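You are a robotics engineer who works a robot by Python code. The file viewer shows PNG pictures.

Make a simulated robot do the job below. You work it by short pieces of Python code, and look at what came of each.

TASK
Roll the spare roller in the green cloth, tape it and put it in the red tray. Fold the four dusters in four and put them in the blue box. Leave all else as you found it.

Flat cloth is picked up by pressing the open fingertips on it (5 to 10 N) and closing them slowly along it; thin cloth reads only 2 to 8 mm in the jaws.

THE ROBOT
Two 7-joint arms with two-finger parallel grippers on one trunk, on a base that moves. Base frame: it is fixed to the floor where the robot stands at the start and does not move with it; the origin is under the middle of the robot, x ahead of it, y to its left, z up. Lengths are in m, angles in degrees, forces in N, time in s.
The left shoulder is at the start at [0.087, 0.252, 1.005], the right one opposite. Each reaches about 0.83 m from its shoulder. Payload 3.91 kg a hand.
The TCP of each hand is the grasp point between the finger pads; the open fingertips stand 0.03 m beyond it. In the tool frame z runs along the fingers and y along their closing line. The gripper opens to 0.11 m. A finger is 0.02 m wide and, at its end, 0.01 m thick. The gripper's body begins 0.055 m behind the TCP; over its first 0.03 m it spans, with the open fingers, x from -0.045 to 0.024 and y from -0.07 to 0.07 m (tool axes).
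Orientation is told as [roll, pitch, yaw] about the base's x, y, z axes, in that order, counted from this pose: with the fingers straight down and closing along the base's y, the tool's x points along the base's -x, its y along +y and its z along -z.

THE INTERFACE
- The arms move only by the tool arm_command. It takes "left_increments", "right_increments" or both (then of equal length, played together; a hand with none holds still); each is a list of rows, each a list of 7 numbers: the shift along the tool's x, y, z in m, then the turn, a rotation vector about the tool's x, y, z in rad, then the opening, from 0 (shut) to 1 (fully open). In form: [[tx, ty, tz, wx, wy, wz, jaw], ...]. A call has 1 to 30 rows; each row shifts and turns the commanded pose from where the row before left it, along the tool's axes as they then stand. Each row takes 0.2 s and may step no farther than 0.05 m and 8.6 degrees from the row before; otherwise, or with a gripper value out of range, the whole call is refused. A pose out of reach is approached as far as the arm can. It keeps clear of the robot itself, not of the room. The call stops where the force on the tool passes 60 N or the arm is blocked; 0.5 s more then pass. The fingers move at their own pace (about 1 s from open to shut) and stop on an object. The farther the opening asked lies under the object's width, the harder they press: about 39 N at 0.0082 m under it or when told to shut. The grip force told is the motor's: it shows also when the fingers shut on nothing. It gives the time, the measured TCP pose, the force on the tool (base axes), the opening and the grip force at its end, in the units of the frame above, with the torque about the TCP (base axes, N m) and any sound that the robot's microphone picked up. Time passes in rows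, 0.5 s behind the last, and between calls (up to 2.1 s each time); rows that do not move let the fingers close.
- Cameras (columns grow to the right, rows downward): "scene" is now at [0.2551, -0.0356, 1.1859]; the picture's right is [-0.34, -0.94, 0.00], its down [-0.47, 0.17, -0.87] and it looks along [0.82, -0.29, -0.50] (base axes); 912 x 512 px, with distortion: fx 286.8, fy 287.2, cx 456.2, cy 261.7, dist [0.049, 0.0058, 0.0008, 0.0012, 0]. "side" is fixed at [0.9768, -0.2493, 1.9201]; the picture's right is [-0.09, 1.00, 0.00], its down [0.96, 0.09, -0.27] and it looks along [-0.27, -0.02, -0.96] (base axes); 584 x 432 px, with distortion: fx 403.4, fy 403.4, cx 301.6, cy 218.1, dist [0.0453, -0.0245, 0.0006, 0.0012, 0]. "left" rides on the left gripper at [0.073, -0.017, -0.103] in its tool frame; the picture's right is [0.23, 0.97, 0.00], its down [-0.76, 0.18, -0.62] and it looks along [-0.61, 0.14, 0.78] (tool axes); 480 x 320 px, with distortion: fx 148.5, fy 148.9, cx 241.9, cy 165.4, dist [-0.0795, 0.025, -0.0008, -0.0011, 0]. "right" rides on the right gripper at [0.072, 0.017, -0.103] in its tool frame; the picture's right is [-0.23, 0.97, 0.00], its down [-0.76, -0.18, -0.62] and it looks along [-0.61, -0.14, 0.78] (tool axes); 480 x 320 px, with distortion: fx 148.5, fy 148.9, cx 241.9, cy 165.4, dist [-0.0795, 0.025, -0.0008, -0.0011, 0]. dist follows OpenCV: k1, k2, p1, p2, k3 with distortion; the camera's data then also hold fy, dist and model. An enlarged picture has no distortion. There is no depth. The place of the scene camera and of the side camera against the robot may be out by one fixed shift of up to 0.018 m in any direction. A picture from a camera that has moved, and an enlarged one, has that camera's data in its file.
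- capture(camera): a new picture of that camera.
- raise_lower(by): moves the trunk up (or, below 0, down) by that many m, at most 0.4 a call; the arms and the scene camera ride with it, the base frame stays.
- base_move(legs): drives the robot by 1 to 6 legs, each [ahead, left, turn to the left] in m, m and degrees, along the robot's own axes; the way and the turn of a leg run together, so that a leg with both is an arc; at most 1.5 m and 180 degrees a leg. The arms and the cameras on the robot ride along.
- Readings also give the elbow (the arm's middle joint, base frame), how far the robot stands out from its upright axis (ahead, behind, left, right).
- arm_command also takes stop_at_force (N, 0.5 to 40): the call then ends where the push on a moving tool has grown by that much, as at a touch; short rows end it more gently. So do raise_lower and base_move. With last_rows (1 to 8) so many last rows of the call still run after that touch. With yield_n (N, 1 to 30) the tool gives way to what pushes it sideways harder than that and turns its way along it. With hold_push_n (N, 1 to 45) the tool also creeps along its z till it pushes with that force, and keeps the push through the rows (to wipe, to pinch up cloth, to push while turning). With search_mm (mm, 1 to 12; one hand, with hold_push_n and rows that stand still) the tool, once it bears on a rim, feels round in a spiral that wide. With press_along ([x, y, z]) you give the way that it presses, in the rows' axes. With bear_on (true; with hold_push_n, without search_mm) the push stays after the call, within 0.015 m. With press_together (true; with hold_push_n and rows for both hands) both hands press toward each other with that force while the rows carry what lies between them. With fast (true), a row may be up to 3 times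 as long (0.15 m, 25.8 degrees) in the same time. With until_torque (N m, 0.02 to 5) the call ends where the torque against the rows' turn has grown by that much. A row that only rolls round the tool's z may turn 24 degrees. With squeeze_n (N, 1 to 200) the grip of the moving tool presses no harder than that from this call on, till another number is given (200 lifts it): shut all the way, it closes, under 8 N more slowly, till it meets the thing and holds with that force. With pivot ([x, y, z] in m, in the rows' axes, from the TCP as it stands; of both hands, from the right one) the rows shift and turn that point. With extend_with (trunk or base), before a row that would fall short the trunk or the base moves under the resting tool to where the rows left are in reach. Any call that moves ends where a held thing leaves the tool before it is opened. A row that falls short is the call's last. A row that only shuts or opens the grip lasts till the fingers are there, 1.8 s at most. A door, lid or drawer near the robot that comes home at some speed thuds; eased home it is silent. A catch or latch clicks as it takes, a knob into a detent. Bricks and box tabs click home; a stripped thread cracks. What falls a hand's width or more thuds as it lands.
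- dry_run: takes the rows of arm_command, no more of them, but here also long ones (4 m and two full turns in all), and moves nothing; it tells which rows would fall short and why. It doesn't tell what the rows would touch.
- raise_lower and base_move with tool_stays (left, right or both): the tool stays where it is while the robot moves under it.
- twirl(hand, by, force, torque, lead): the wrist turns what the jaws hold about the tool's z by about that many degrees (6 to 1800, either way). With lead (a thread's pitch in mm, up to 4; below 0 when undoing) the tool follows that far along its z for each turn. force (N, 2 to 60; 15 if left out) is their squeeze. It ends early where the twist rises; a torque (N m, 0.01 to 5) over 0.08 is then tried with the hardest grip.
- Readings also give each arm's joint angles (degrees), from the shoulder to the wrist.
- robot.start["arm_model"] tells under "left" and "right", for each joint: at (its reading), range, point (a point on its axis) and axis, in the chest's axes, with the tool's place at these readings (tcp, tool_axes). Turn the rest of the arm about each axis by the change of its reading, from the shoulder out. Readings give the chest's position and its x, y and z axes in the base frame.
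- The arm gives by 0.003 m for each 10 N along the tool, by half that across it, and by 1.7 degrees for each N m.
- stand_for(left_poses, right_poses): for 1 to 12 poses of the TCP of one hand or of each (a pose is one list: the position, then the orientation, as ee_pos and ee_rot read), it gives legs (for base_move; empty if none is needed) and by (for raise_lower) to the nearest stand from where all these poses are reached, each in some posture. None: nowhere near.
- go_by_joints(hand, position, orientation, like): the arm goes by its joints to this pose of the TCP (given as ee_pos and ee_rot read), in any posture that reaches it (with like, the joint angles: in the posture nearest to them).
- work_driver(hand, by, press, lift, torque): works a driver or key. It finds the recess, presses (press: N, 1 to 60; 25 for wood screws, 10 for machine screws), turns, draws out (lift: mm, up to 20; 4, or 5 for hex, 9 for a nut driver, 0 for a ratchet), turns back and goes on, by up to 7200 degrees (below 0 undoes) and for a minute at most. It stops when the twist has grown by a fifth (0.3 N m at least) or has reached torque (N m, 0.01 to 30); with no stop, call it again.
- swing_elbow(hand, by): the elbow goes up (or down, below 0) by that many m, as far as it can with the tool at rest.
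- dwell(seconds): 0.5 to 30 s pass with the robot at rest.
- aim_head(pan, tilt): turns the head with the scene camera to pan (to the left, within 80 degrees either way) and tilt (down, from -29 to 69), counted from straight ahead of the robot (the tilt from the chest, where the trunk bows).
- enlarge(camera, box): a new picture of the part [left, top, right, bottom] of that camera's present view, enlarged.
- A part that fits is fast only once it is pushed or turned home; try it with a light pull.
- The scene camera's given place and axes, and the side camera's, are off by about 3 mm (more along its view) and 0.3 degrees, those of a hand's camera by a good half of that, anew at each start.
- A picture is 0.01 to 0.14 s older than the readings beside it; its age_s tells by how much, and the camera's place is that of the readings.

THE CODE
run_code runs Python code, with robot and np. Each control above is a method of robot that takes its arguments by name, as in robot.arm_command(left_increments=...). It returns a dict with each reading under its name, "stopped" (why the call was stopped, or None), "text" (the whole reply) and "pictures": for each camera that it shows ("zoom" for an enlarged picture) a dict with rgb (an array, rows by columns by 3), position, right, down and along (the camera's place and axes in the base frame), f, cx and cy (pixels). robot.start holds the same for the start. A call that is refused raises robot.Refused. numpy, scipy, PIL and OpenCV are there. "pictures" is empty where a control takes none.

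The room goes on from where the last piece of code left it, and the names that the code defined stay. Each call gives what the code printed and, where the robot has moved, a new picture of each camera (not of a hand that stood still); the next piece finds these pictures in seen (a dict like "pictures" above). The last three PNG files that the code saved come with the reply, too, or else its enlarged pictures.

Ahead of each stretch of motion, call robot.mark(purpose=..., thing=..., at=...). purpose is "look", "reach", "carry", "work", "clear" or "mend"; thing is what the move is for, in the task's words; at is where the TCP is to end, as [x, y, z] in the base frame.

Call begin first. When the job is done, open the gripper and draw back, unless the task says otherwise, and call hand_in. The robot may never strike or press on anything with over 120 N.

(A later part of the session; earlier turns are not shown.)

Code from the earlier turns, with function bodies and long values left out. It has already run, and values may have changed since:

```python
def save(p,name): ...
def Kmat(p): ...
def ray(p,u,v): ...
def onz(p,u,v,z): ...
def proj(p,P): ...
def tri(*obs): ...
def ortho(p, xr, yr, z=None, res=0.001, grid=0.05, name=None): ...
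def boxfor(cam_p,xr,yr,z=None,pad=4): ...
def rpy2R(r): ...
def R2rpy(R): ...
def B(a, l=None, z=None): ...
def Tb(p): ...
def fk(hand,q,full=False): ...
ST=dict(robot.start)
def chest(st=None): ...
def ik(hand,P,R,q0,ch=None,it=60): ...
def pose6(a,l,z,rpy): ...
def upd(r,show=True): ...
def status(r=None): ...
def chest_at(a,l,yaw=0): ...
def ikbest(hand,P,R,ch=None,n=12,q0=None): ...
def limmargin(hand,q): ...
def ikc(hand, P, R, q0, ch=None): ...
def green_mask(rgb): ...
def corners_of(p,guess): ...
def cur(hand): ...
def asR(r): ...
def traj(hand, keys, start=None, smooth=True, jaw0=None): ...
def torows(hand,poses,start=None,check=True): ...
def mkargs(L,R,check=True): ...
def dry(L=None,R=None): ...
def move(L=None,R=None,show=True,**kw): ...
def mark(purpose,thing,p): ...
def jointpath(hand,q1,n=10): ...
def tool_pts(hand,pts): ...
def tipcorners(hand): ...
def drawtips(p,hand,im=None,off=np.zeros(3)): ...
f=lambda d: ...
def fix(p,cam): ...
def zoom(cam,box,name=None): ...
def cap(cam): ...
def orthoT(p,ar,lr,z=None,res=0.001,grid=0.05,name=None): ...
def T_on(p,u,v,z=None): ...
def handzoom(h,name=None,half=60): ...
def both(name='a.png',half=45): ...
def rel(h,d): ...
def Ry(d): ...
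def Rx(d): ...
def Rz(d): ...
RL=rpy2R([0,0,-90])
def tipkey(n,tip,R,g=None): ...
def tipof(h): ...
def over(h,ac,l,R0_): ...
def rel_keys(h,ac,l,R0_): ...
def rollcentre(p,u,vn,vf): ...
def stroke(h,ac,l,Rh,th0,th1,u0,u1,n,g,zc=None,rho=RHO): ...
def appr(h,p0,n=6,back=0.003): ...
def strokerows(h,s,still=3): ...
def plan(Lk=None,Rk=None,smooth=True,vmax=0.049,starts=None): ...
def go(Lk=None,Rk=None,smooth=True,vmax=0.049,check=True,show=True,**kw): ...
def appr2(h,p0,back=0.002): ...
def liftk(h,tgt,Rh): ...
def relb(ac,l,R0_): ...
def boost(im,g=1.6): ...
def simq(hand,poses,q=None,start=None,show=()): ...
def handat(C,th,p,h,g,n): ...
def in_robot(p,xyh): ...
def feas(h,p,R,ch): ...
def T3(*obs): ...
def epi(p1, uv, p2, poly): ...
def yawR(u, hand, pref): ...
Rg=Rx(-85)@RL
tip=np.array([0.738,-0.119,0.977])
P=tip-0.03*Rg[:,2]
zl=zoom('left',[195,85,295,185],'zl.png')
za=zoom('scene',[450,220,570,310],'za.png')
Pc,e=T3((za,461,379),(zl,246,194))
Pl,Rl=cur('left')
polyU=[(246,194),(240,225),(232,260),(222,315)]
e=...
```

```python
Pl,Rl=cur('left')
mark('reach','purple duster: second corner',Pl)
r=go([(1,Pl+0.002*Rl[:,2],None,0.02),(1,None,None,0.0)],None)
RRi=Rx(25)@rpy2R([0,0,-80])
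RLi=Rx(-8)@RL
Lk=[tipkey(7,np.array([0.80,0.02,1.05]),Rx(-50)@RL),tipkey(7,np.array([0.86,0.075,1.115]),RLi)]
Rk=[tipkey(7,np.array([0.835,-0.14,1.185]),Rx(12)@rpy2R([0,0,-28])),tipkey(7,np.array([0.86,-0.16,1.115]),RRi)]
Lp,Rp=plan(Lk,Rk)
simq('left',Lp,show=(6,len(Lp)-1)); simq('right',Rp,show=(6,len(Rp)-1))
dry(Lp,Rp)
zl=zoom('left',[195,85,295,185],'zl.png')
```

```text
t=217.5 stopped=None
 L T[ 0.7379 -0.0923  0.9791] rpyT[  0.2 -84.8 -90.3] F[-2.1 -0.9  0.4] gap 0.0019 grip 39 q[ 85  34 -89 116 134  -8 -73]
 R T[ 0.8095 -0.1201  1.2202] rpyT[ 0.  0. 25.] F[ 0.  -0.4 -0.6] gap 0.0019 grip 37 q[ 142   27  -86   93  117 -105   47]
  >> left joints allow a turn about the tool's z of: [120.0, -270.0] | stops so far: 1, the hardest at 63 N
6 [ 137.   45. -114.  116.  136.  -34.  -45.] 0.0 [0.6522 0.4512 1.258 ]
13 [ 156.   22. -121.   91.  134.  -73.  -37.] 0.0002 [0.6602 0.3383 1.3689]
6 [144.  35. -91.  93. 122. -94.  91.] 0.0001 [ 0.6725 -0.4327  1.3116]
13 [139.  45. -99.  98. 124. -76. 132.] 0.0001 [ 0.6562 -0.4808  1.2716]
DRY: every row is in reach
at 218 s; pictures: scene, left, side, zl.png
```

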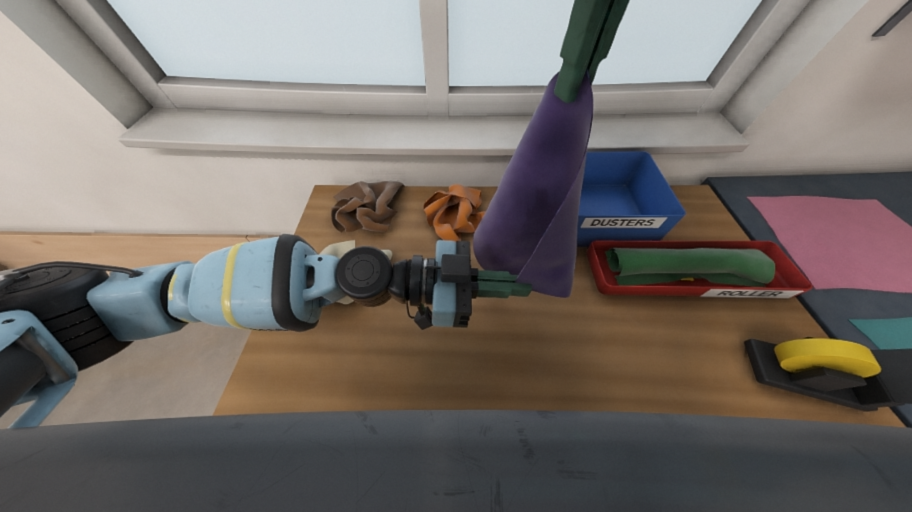

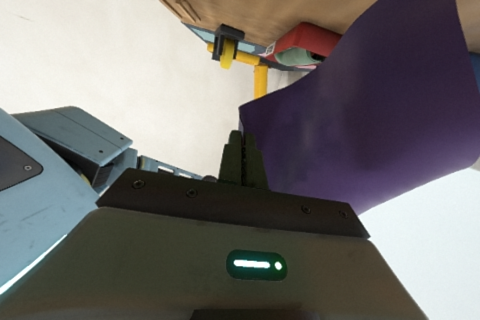

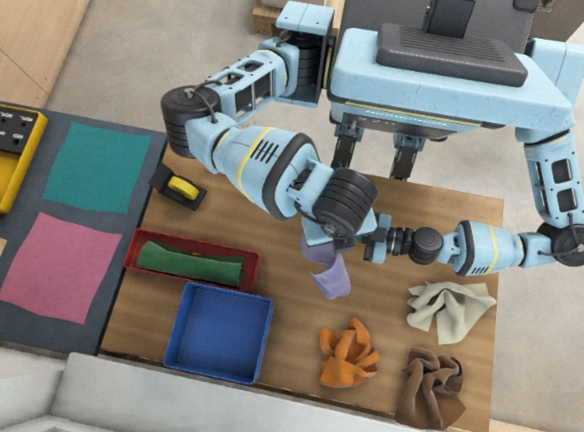

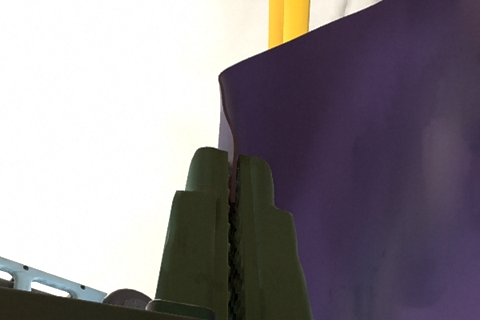

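```python
RRi=Rx(25)@rpy2R([0,0,-88])
Rk=[tipkey(7,np.array([0.835,-0.14,1.185]),Rx(12)@rpy2R([0,0,-32])),tipkey(8,np.array([0.86,-0.16,1.115]),RRi)]
Lk=[tipkey(7,np.array([0.80,0.02,1.05]),Rx(-50)@RL),tipkey(8,np.array([0.86,0.075,1.115]),RLi)]
mark('work','purple duster: spread it by two corners',[0.86,0.08,1.145])
r=go(Lk,Rk)
za=zoom('scene',[330,90,650,330],'za.png')
```

```text
t=221.1 stopped=None
 L T[0.8604 0.0794 1.1447] rpyT[ -0.3  -8.  -89.8] F[-0.5  0.3 -1. ] gap 0.0019 grip 39 q[ 151   24 -115   91  129  -77  -34]
 R T[ 0.8598 -0.1739  1.1418] rpyT[  0.9  24.9 -87.9] F[-0.2 -0.8 -0.6] gap 0.0019 grip 37 q[ 139   45 -100   98  124  -76  140]
  >> left joints allow a turn about the tool's z of: [150.0, -160.0] | right joints allow a turn about the tool's z of: [60.0, -320.0] | stops so far: 1, the hardest at 63 N
at 222 s; pictures: scene, right, left, side, za.png
```

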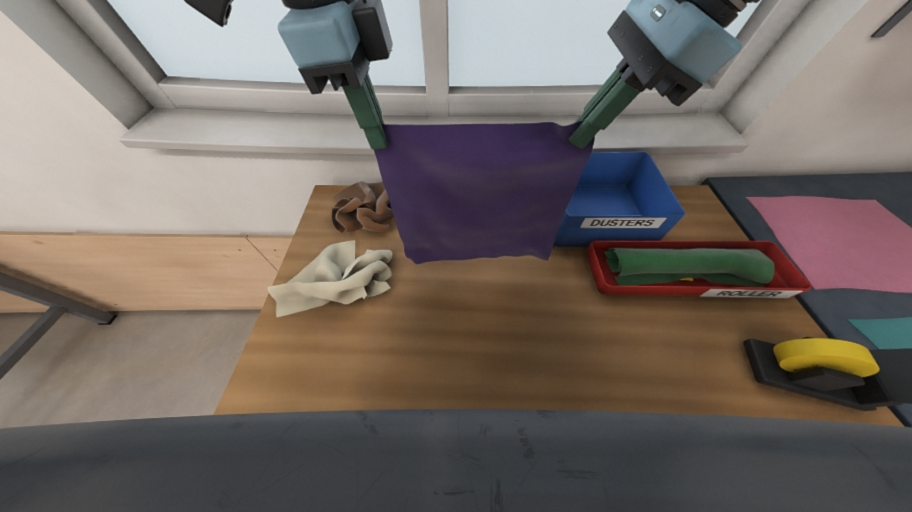

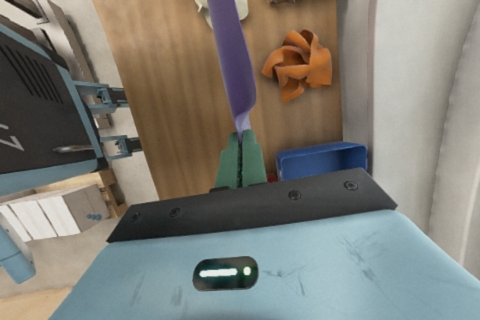

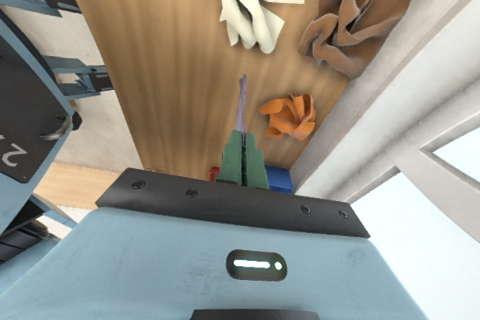

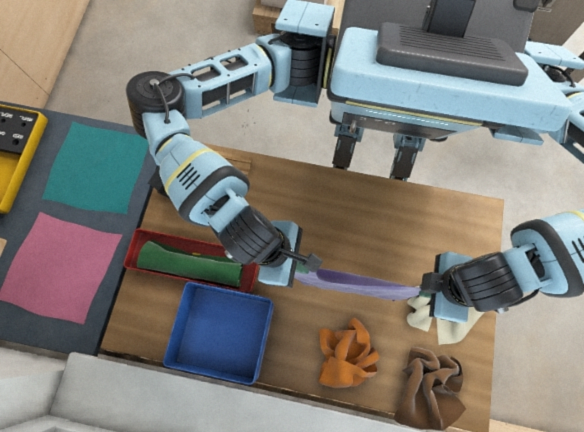

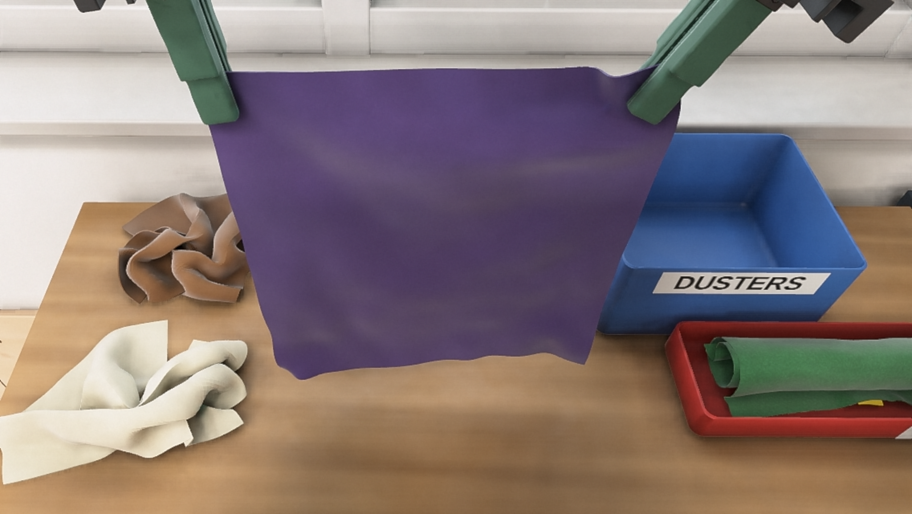

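```python
def on_a(p,u,v,a):
    P0=T_on(p,u,v,0.8); P1=T_on(p,u,v,1.2); t=(a-P0[0])/(P1[0]-P0[0]); return P0+t*(P1-P0)
za=zoom('scene',[330,90,650,330],'za.png')
for n,uv in dict(topL=(232,72),topM=(450,69),topR=(590,67),edgeL=(210,127),edgeR=(680,125),botL=(275,365),botL2=(302,379),botM=(440,361),botR=(585,364)).items():
    print(n,on_a(za,*uv,0.86))
zb=zoom('scene',[390,225,470,285],'zb.png')
```

```text
topL [0.86   0.0658 1.134 ]
topM [ 0.86   -0.0542  1.1362]
topR [ 0.86   -0.1304  1.1376]
edgeL [0.86   0.0859 1.0997]
edgeR [ 0.86   -0.193   1.1024]
botL [0.86   0.0833 0.8526]
botL2 [0.86   0.061  0.8296]
botM [ 0.86   -0.0681  0.8605]
botR [ 0.86   -0.2008  0.8571]
at 223 s; pictures: za.png, zb.png
```

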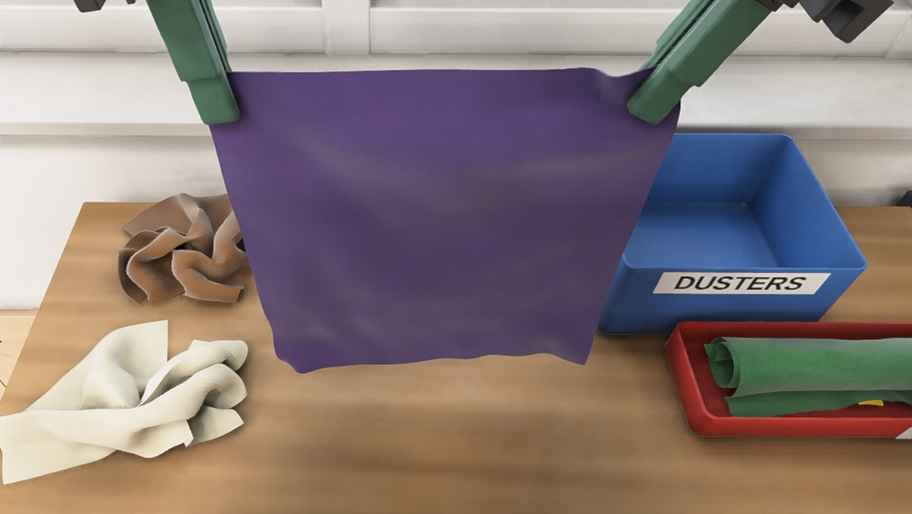

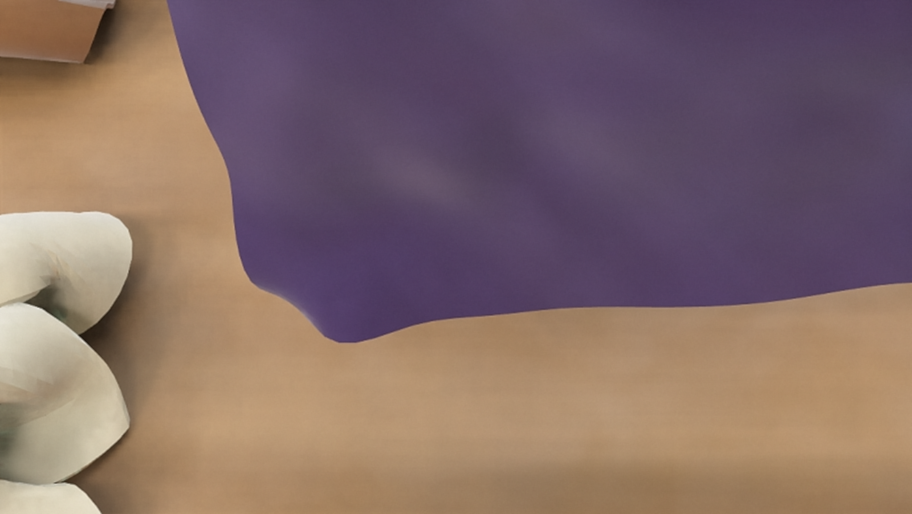

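```python
path=[(2,0.848,1.078),(4,0.765,0.99),(5,0.665,0.905)]
Lk=[tipkey(n,np.array([a_,0.075,z_]),RLi) for n,a_,z_ in path]
Rk=[tipkey(n,np.array([a_,-0.161,z_]),Rx(28)@rpy2R([0,0,-88])) for n,a_,z_ in path]
Lp,Rp=plan(Lk,Rk)
simq('left',Lp,show=(6,len(Lp)-1)); simq('right',Rp,show=(6,len(Rp)-1))
mark('work','purple duster: first fold',[0.665,0.08,0.935])
r=go(Lk,Rk)
za=zoom('scene',[340,230,640,410],'za.png')
zs_=zoom('side',[270,180,450,320],'zs.png')
```

```text
6 [ 149.   28. -125.  124.  111.  -53.  -10.] 0.0 [0.6727 0.3704 1.3303]
10 [ 146.   22. -132.  138.   89.  -42.   16.] 0.0 [0.6917 0.3409 1.3208]
6 [ 130.   59. -110.  130.  105.  -54.  153.] 0.0 [ 0.6121 -0.5386  1.2149]
10 [ 123.   63. -117.  143.   83.  -48.  166.] 0.0043 [ 0.5974 -0.5522  1.183 ]
t=225.8 stopped=None
 L T[0.6647 0.0798 0.9334] rpyT[  0.4  -8.1 -90. ] F[-0.3 -0.5  0.1] gap 0.0019 grip 39 q[ 142   25 -128  139   86  -47   16]
 R T[ 0.6661 -0.1743  0.9318] rpyT[  1.1  28.1 -87.9] F[-0.1 -1.  -0.3] gap 0.0019 grip 37 q[ 123   63 -117  144   82  -48  168]
  >> left joints allow a turn about the tool's z of: [180.0, -150.0] | right joints allow a turn about the tool's z of: [0.0, -340.0] | stops so far: 1, the hardest at 63 N
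at 226 s; pictures: scene, right, left, side, za.png, zs.png
```

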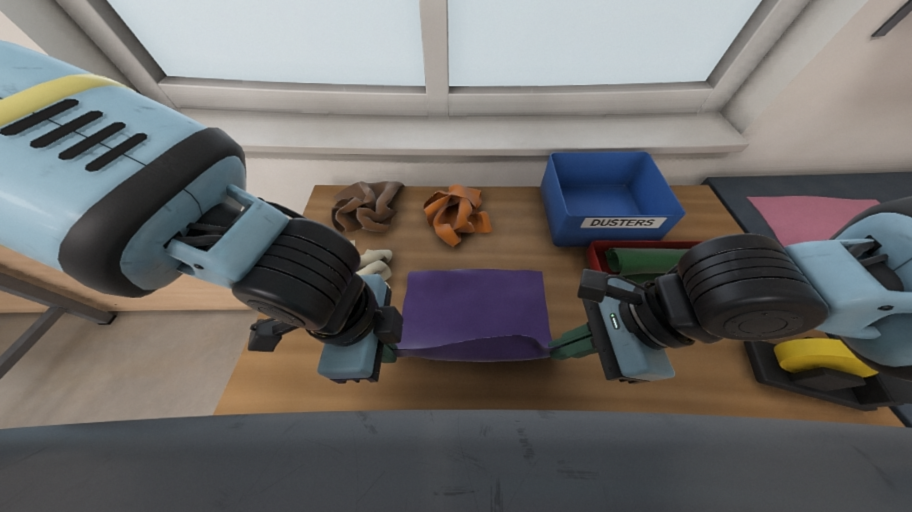

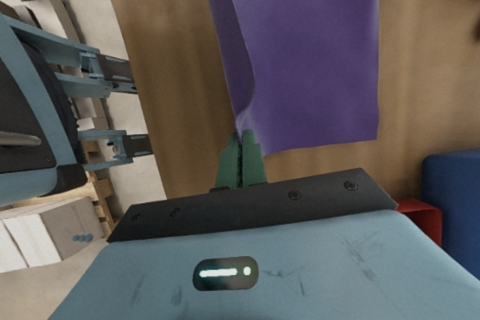

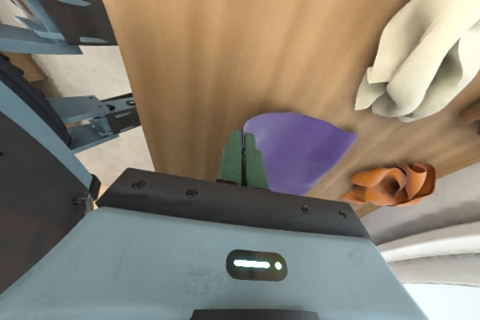

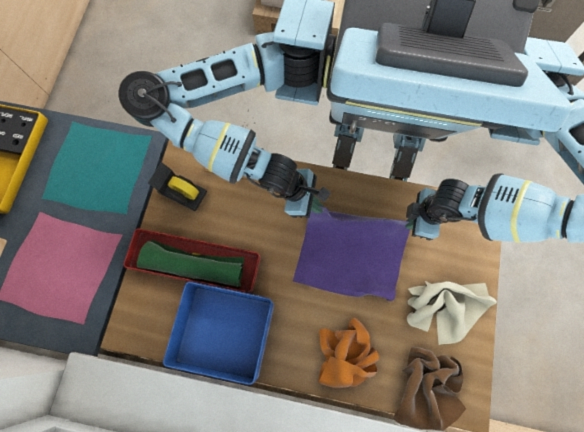

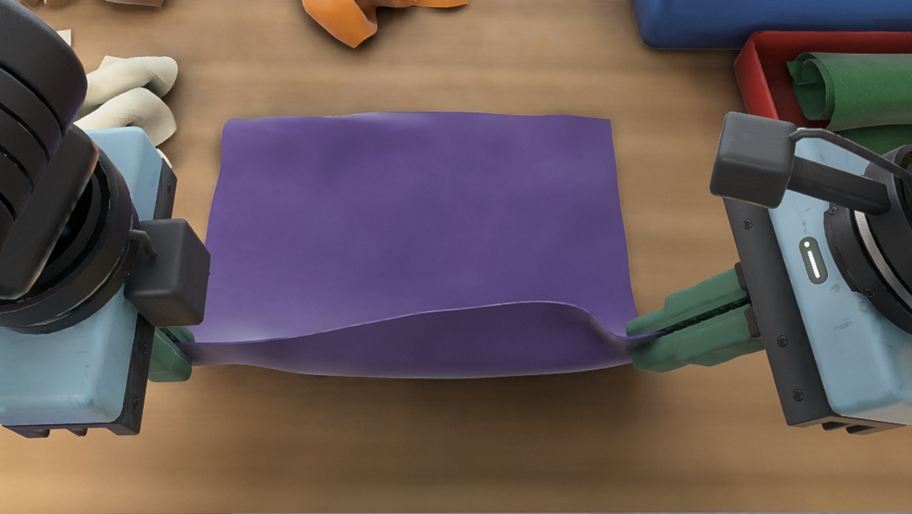

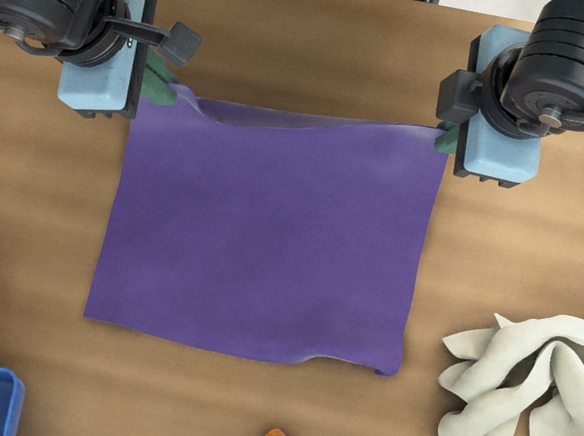

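```python
print('R',T3((za,610,120),(zs_,85,317)),T_on(za,610,120,0.822))
print('L',T_on(za,226,121,0.824),T_on(zs_,398,374,0.824))
for uv in [(290,117),(450,113),(540,115),(630,290),(208,240)]: print(T_on(za,*uv,0.822))
for uv in [(200,350),(300,364),(122,180),(420,260)]: print('s',T_on(zs_,*uv,0.822))
zb=zoom('scene',[390,255,450,295],'zb.png'); zc=zoom('side',[365,275,410,310],'zc.png'); zl=zoom('left',[310,110,380,160],'zl.png')
```

```text
R (array([ 0.8577, -0.196 ,  0.8212]), [0.0011, 0.0011]) [ 0.8569 -0.1968  0.822 ]
L [0.8527 0.0782 0.824 ] [0.8526 0.0784 0.824 ]
[0.8578 0.0329 0.822 ]
[ 0.8621 -0.0823  0.822 ]
[ 0.8608 -0.1471  0.822 ]
[ 0.7293 -0.1886  0.822 ]
[0.7615 0.0809 0.822 ]
s [ 0.8662 -0.0917  0.822 ]
s [ 0.8608 -0.0051  0.822 ]
s [ 0.732  -0.1874  0.822 ]
s [0.7505 0.0841 0.822 ]
at 226 s; pictures: zb.png, zc.png, zl.png
```

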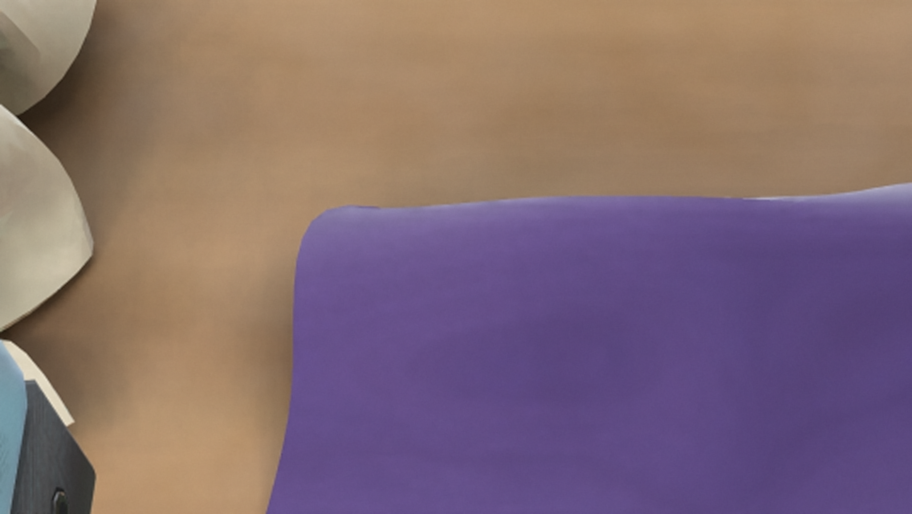

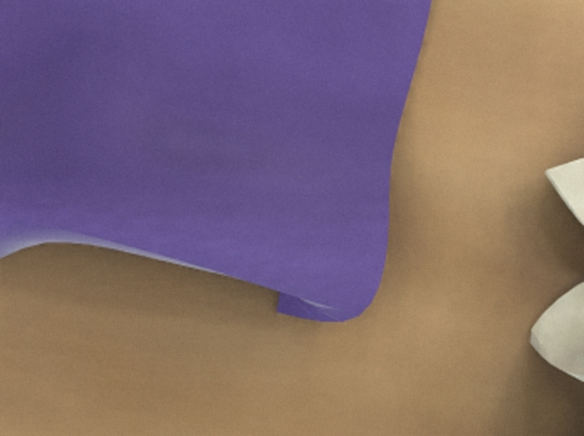

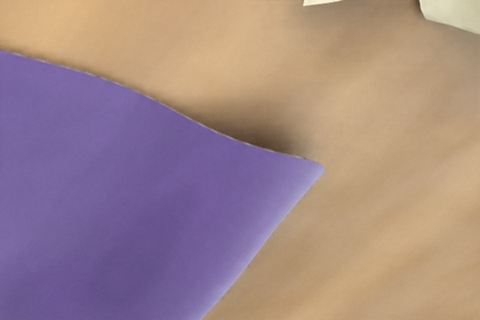

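```python
path=[(3,0.735,0.915),(3,0.80,0.885),(2,0.828,0.853),(2,0.836,0.833)]
ls=[-0.165,-0.169,-0.171,-0.171]
Lk=[tipkey(n,np.array([a_,0.073,z_]),RLi) for n,a_,z_ in path]
Rk=[tipkey(n,np.array([a_,l_,z_+0.003]),Rx(30)@rpy2R([0,0,-88])) for (n,a_,z_),l_ in zip(path,ls)]
mark('work','purple duster: first fold',[0.836,0.077,0.863])
r=go(Lk,Rk)
za=zoom('scene',[370,225,610,365],'za.png')
zs_=zoom('side',[270,205,440,330],'zs.png')
```

```text
t=228.6 stopped=None
 L T[0.8368 0.0765 0.8629] rpyT[ -0.1  -8.3 -90. ] F[-0.6 -2.9  1.2] gap 0.0019 grip 39 q[ 124   23 -125  100   99  -50  -20]
 R T[ 0.8358 -0.1847  0.862 ] rpyT[  1.3  30.2 -87.4] F[ 0.1  1.7 -0.2] gap 0.0019 grip 37 q[ 112   49 -113  104  106  -43  131]
  >> left joints allow a turn about the tool's z of: [150.0, -200.0] | right joints allow a turn about the tool's z of: [60.0, -300.0] | stops so far: 1, the hardest at 63 N
at 229 s; pictures: scene, right, left, side, za.png, zs.png
```

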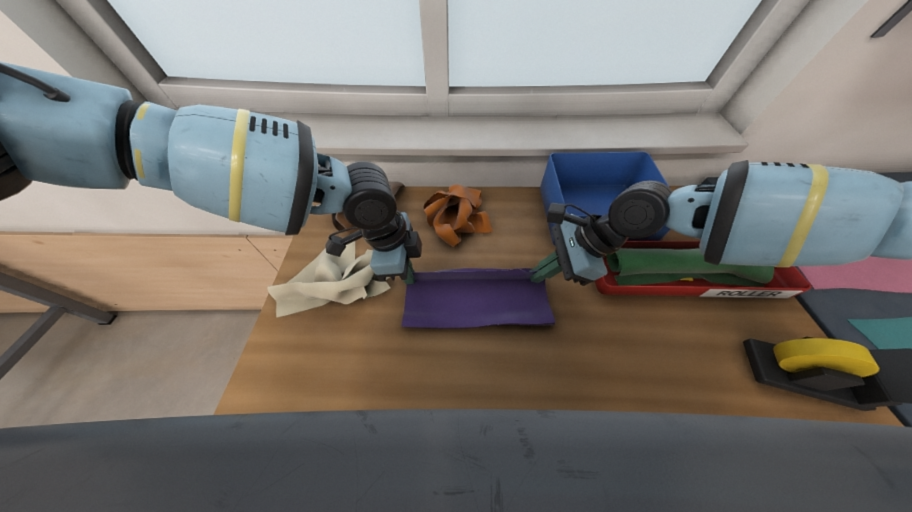

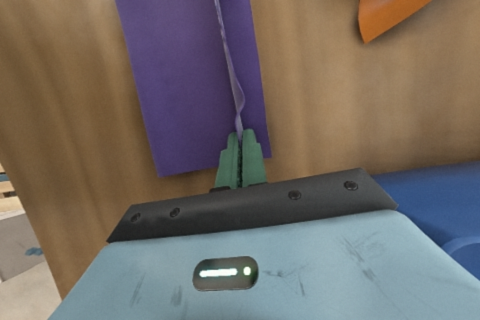

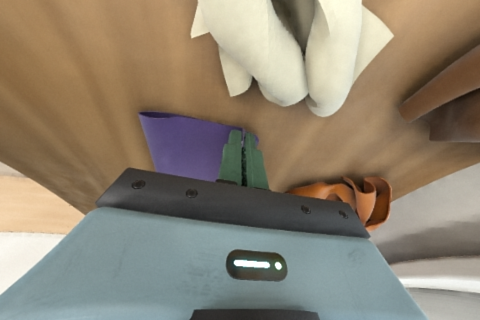

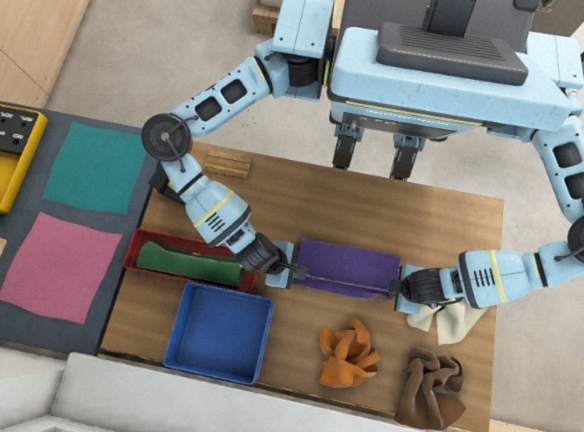

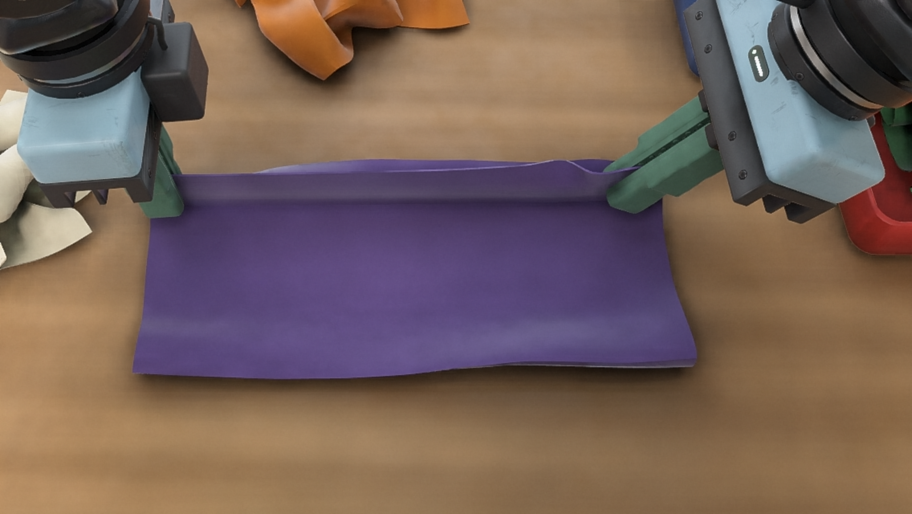

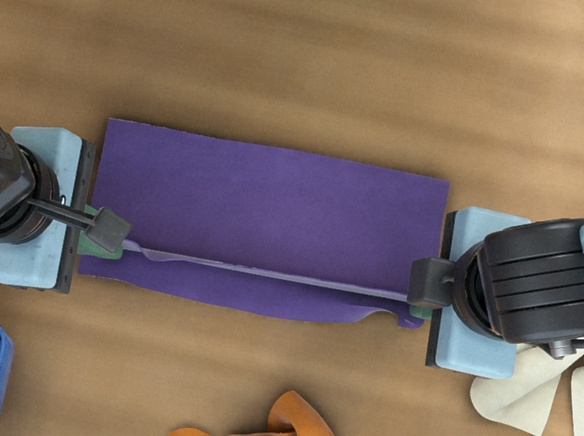

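```python
Pl,Rl=cur('left'); Pr,Rr=cur('right')
R0=rpy2R([0,0,0])
Lk=[(1,Pl+[0,-0.002,0],None,0.012),(2,Pl+[0.008,-0.002,0.002],None,0.035),(2,Pl+[0.014,0.0,0.045],None,0.04),(9,np.array([0.80,0.25,1.02]),RL,0.04)]
Rk=[(1,Pr+[0,0.002,0],None,0.012),(2,Pr+[0.005,0.002,0.002],None,0.035),(2,Pr+[0.008,-0.006,0.05],None,0.04),(11,np.array([0.795,-0.056,0.95]),R0,0.07)]
Lk[-1]=(11,)+Lk[-1][1:]
mark('clear','purple duster',[0.795,-0.056,0.95])
r=go(Lk,Rk)
za=zoom('scene',[370,225,610,365],'za.png')
zr=zoom('right',[100,30,380,215],'zr.png')
```

```text
t=232.4 stopped=None
 L T[0.8007 0.2488 1.0204] rpyT[ -0.3   0.2 -90.2] F[ 0.2 -0.7  0. ] gap 0.0406 grip 0 q[ 146   52 -122  116  105  -77  -34]
 R T[ 0.7952 -0.0571  0.949 ] rpyT[-0.4  0.  -0.2] F[ 0.1 -0.4 -0.3] gap 0.0707 grip 0 q[ 126   18 -109  106   98  -73   85]
  >> left joints allow a turn about the tool's z of: [140.0, -210.0] | right joints allow a turn about the tool's z of: [90.0, -250.0] | stops so far: 1, the hardest at 63 N
at 232 s; pictures: scene, right, left, side, za.png, zr.png
```

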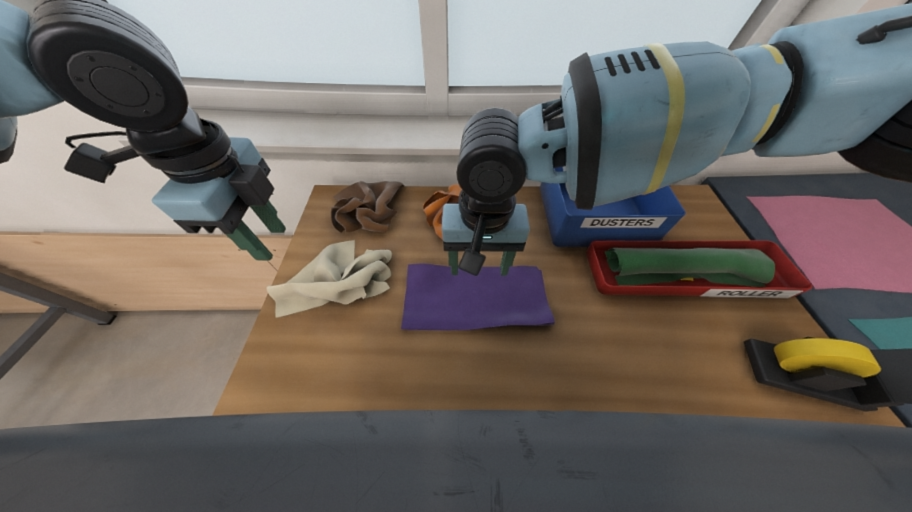

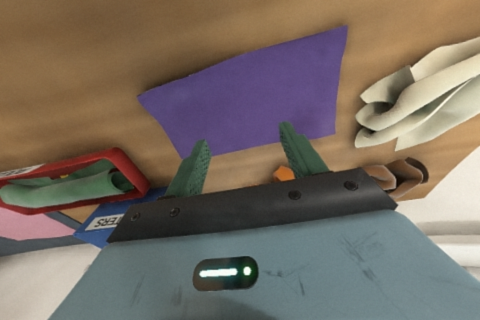

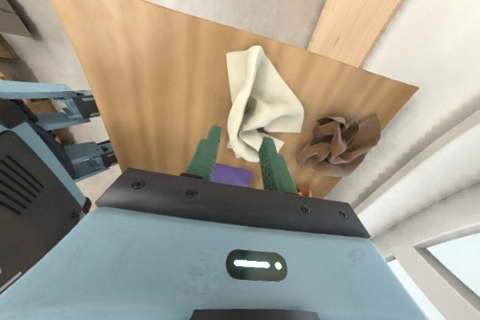

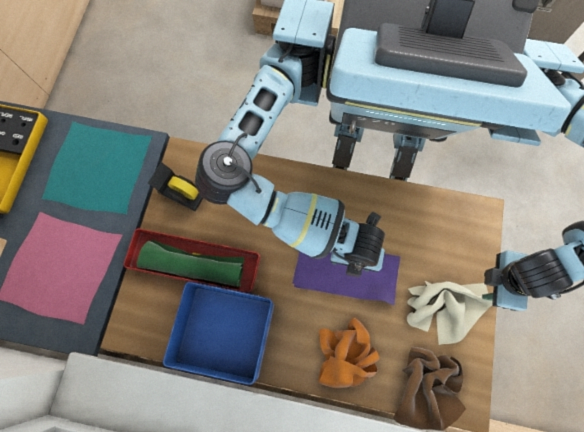

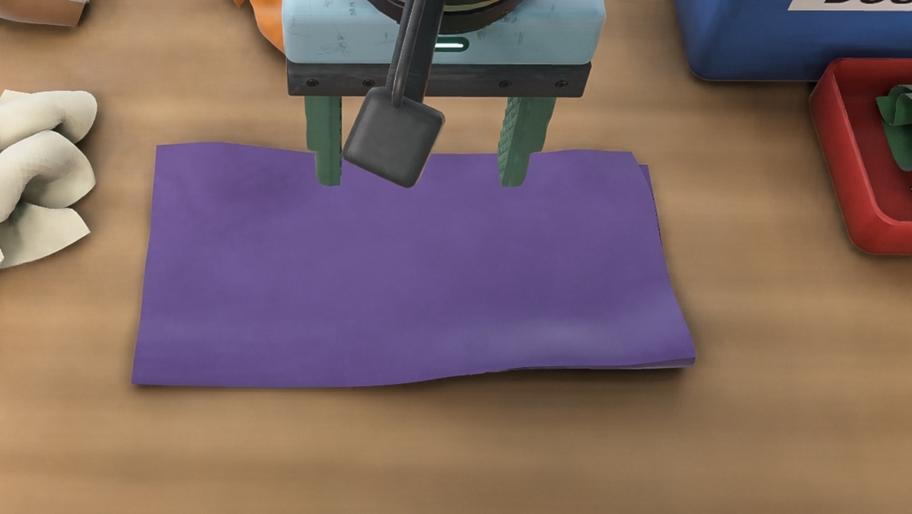

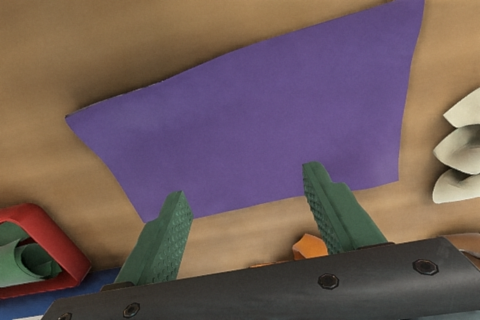

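```python
print('NL',T3((za,132,383),(zr,424,-2)), T_on(za,132,383,0.826))
print('NR',T3((za,696,358),(zr,66,118)))
print('FL',T3((za,156,145),(zr,399,180)))
print('FR top',T_on(za,631,152,0.825),'FR low',T_on(za,648,165,0.822))
for uv in [(400,383),(440,154),(143,280),(670,280)]: print(T_on(za,*uv,0.826))
zs_=zoom('side',[280,230,420,320],'zs.png')
```

```text
NL (array([0.7269, 0.0778, 0.8344]), [0.0015, 0.0015]) [0.7291 0.0784 0.826 ]
NR (array([ 0.7376, -0.1949,  0.8392]), [0.0009, 0.0009])
FL (array([0.8517, 0.0757, 0.8515]), [0.0011, 0.0011])
FR top [ 0.8681 -0.1873  0.825 ] FR low [ 0.8614 -0.1965  0.822 ]
[ 0.73   -0.0529  0.826 ]
[ 0.8654 -0.0793  0.826 ]
[0.7853 0.0792 0.826 ]
[ 0.7871 -0.195   0.826 ]
at 232 s; pictures: zs.png
```

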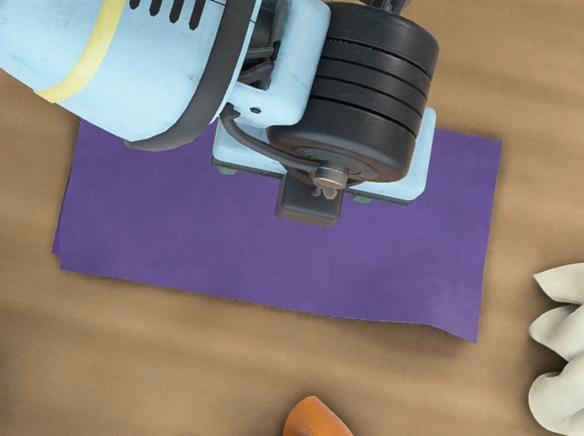

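```python
P=np.array([0.797,-0.058,0.8545])
mark('reach','purple duster: middle line',P)
r=go(None,[(3,P+[0,0,0.015],R0,0.056),(2,P,R0,0.056)])
Rp=traj('right',[(1,None,None,0.056),(9,None,None,0.0),(2,None,None,0.0)])
r=move(None,Rp,hold_push_n=8)
za=zoom('scene',[370,225,610,365],'za.png')
zr=zoom('right',[100,30,380,215],'zr.png')
```

```text
t=233.7 stopped=None
 L T[0.8005 0.2493 1.02  ] rpyT[ -0.3   0.2 -90.2] F[ 0.  -0.3  0. ] gap 0.0406 grip 0 q[ 146   52 -122  116  105  -77  -34]
 R T[ 0.7971 -0.0569  0.8542] rpyT[0.1 0.3 0.2] F[-0.1 -0.4 -0.1] gap 0.0557 grip 0 q[ 116   16 -115  101   88  -66   85]
  >> right joints allow a turn about the tool's z of: [80.0, -250.0] | stops so far: 1, the hardest at 63 N
t=238.1 stopped=None
 L T[0.8001 0.2494 1.0201] rpyT[ -0.3   0.2 -90.2] F[ 0.1 -0.3  0.1] gap 0.0406 grip 0 q[ 146   52 -122  116  105  -77  -34]
 R T[ 0.7968 -0.057   0.8525] rpyT[ 0.3 -0.   0.2] F[-0.1  0.2  6.2] gap 0.0022 grip 33 q[ 116   16 -115  102   88  -65   86]
  >> left_mean force: [0.08, -0.35, 0.12] | right_mean force: [-0.3, -0.73, 7.69] | right joints allow a turn about the tool's z of: [90.0, -250.0] | stops so far: 1, the hardest at 63 N
at 238 s; pictures: scene, right, side, za.png, zr.png
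```

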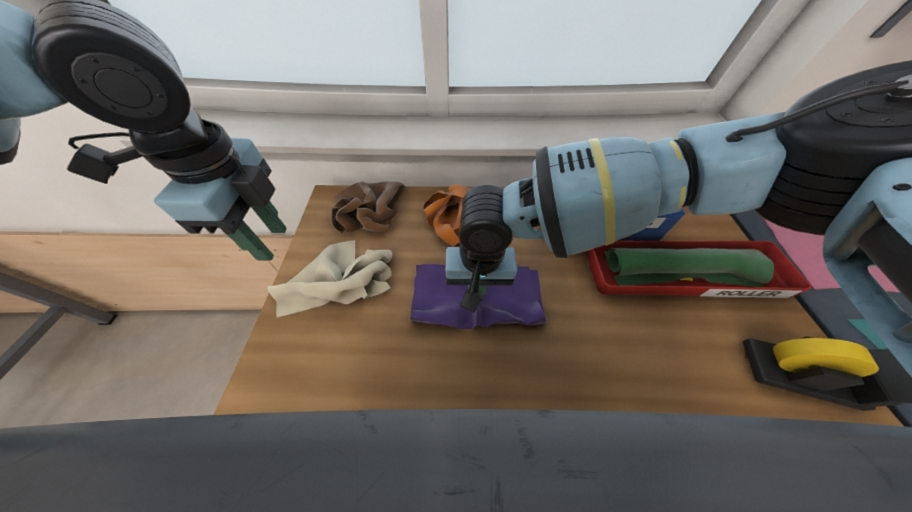

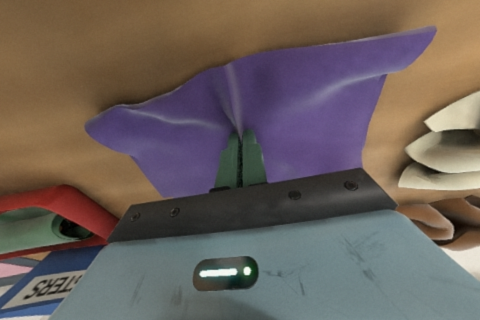

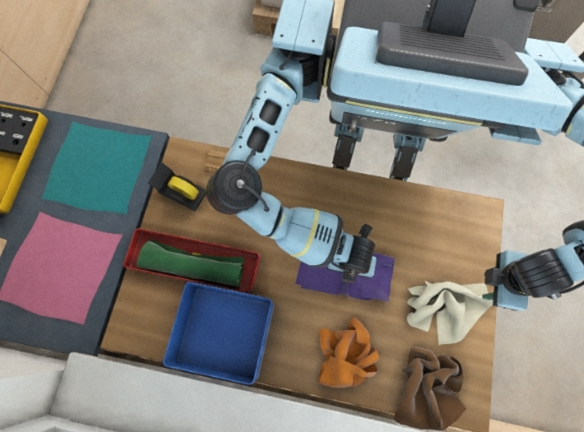

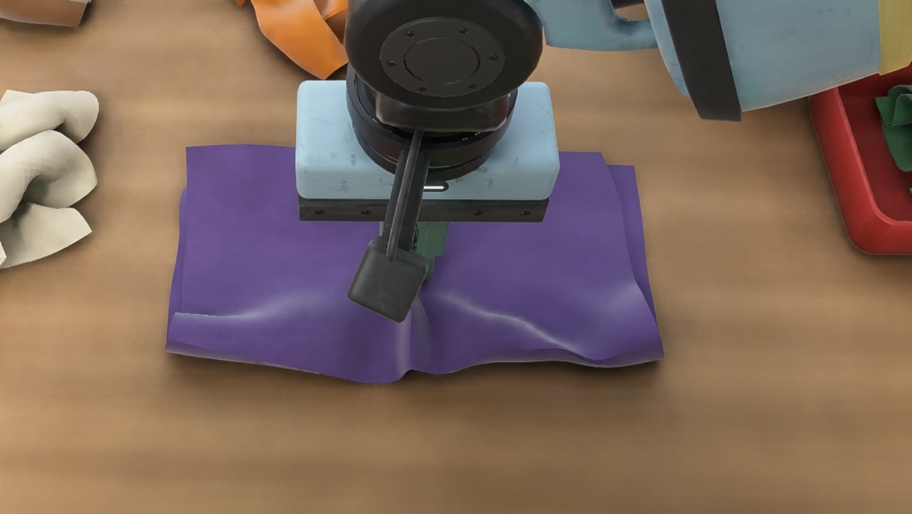

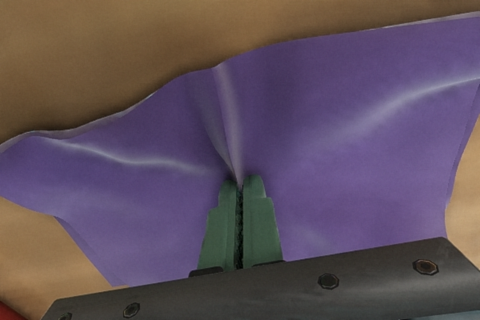

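```python
zs_=zoom('side',[300,250,400,320],'zs.png')
zr=zoom('right',[200,95,280,175],'zr.png')
print(ST['right_finger_gap'],ST['right_grasp_force'])
print(ST['text'][:1500])
```

```text
0.0022 33.0
clock: 0.0
left_ee_pos: [0.4313, 0.0008, 1.143]
left_ee_rot: [0.0, -0.3, 0.1]
left_force: [0.0, 0.0, 0.0]
left_torque: [0.0, 0.0, 0.0]
left_finger_gap: 0.1101
left_grasp_force: 0.1
left_joint angles: [164.0, 8.8, -82.4, 77.4, -54.2, 109.1, -102.5]
left_elbow: [0.3448, 0.273, 1.2157]
right_ee_pos: [0.3642, -0.3227, 1.0734]
right_ee_rot: [-0.2, 0.3, 0.2]
right_force: [0.0, 0.0, 0.0]
right_torque: [0.0, 0.0, 0.0]
right_finger_gap: 0.1101
right_grasp_force: 0.0
right_joint angles: [33.7, 128.3, 31.6, 116.9, 136.7, -94.0, 40.0]
right_elbow: [0.119, -0.5039, 1.2219]
trunk travel left (down, up): [-0.264, 0.25]
robot x, y, heading: [-0.0016, 0.0018, -0.3]
stands out: [0.48, 0.32, 0.34, 0.58]
chest position: [0.0706, -0.0001, 1.0163]
chest axes: [[0.8144, 0.0, -0.5803], [0.0, 1.0, 0.0], [0.5803, 0.0, 0.8144]]
head pan, tilt: [-19.6, 29.7]
at 238 s; pictures: zs.png, zr.png
```

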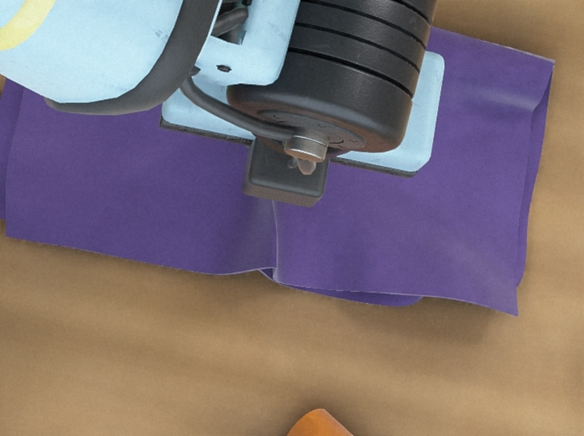

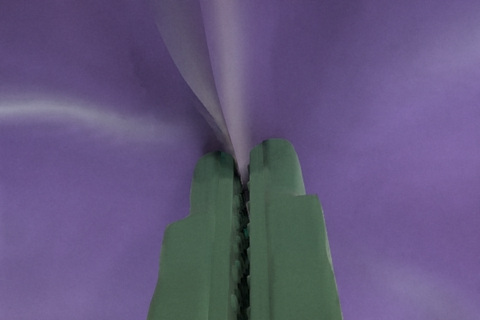

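```python
mark('work','purple duster: second fold',[0.797,-0.058,0.905])
r=go(None,[(4,np.array([0.797,-0.058,0.905]),R0,None)])
za=zoom('scene',[370,225,610,365],'za.png')
zs_=zoom('side',[290,240,410,325],'zs.png')
zr=zoom('right',[100,30,380,215],'zr.png')
```

```text
t=239.4 stopped=None
 L T[0.8005 0.2494 1.0201] rpyT[ -0.3   0.2 -90.2] F[ 0.1 -0.4  0. ] gap 0.0406 grip 0 q[ 146   52 -122  116  105  -77  -34]
 R T[ 0.7965 -0.0581  0.9024] rpyT[-0.3 -0.1  0.3] F[ 0.  -0.4 -0.5] gap 0.0022 grip 33 q[ 120   18 -111  104   92  -70   85]
  >> right joints allow a turn about the tool's z of: [90.0, -250.0] | stops so far: 1, the hardest at 63 N
at 240 s; pictures: scene, right, side, za.png, zs.png, zr.png
```

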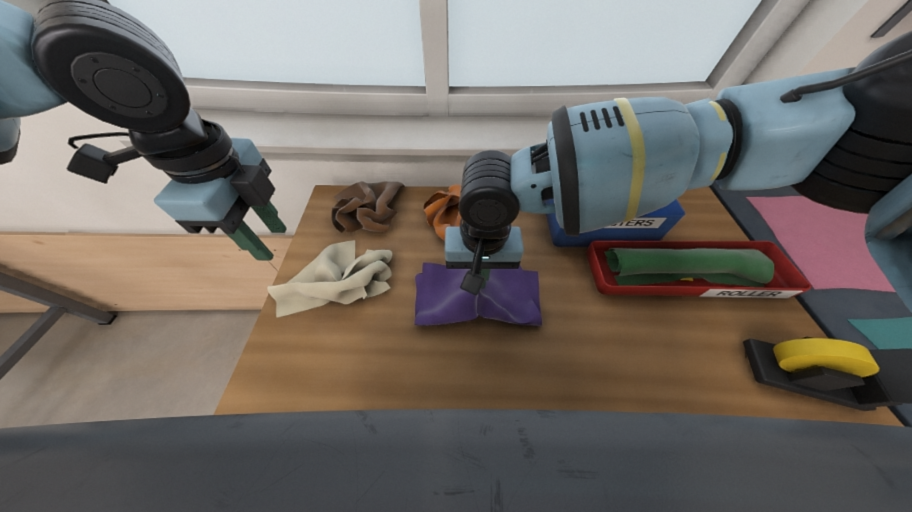

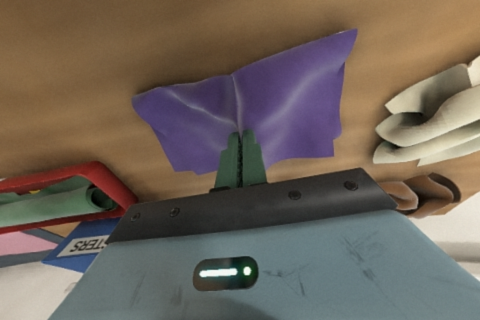

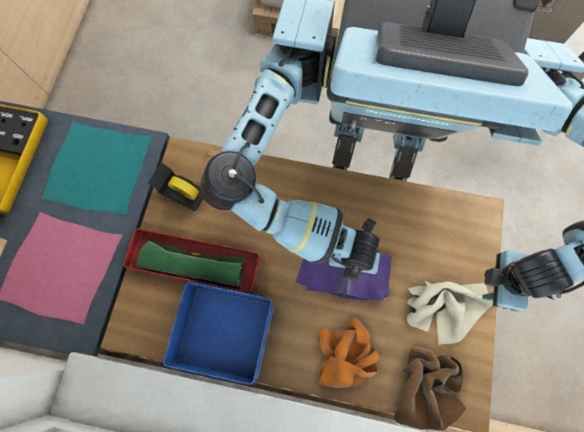

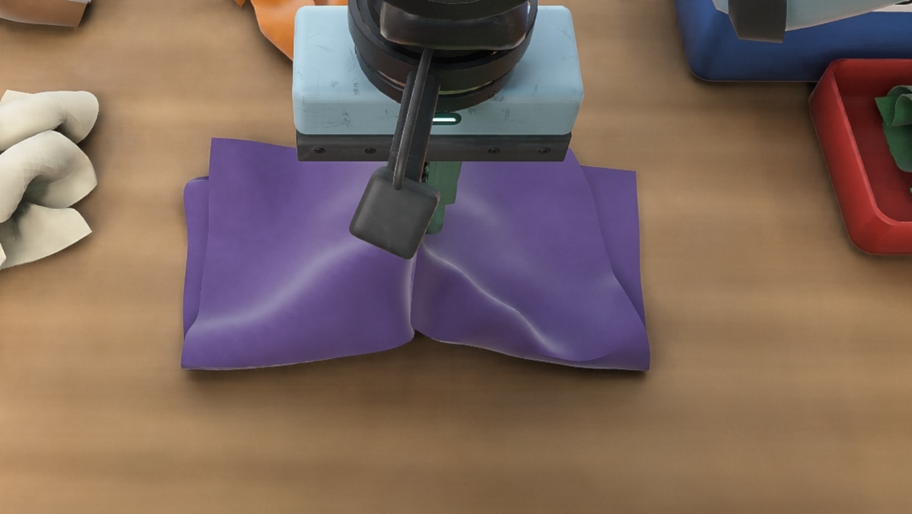

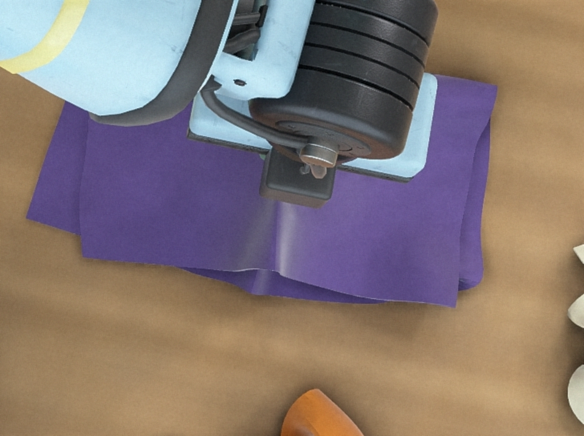

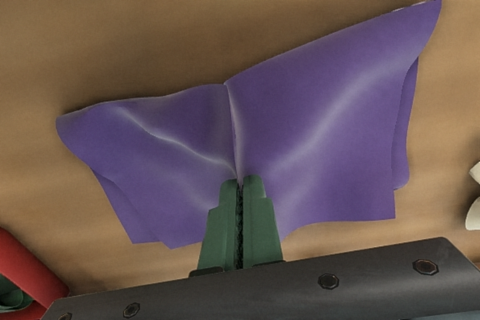

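```python
P=np.array([0.797,-0.058,0.8545])
mark('mend','purple duster: spread it flat again',P)
r=go(None,[(3,P+[0,0,0.006],R0,None),(1,P,R0,None)])
Rp=traj('right',[(8,None,None,0.075)])
r=move(None,Rp,hold_push_n=6)
mark('reach','purple duster: left end',[0.797,0.02,0.93])
r=go(None,[(2,P+[0,0,0.035],R0,0.075),(3,np.array([0.797,0.03,0.93]),R0,0.04)])
za=zoom('scene',[370,225,610,365],'za.png')
zs_=zoom('side',[290,240,410,325],'zs.png')
zr=zoom('right',[100,30,380,215],'zr.png')
```

```text
t=240.6 stopped=None
 L T[0.8006 0.2493 1.02  ] rpyT[ -0.3   0.2 -90.2] F[ 0.2 -0.4  0. ] gap 0.0406 grip 0 q[ 145   52 -122  116  105  -77  -34]
 R T[ 0.7973 -0.0575  0.8539] rpyT[-0.2 -0.1 -0.3] F[ 0.  -0.5  0. ] gap 0.0022 grip 32 q[ 116   16 -115  101   87  -66   86]
  >> right joints allow a turn about the tool's z of: [90.0, -250.0] | stops so far: 1, the hardest at 63 N
t=248.7 stopped=None
 L T[0.8001 0.2493 1.0203] rpyT[ -0.3   0.2 -90.2] F[ 0.1 -0.3 -0.2] gap 0.0406 grip 0 q[ 145   52 -122  116  105  -77  -34]
 R T[ 0.7975 -0.0572  0.8528] rpyT[ 0.2  0.  -0.3] F[-0.8 -1.2  5.8] gap 0.0742 grip 0 q[ 116   16 -115  101   87  -66   86]
  >> left_mean force: [0.07, -0.43, -0.08] | right_mean force: [-0.82, -1.57, 5.57] | right joints allow a turn about the tool's z of: [90.0, -250.0] | stops so far: 1, the hardest at 63 N
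t=250.2 stopped=None
 L T[0.8006 0.2495 1.02  ] rpyT[ -0.3   0.2 -90.2] F[ 0.2 -0.5 -0.5] gap 0.0406 grip 0 q[ 145   52 -122  116  105  -77  -34]
 R T[0.7969 0.0305 0.9266] rpyT[-0.5  0.5  0. ] F[-0.1 -0.4 -0.3] gap 0.0403 grip 0 q[ 120    4 -107   92   97  -74   86]
  >> right joints allow a turn about the tool's z of: [90.0, -250.0] | stops so far: 1, the hardest at 63 N
at 250 s; pictures: scene, right, side, za.png, zs.png, zr.png
```

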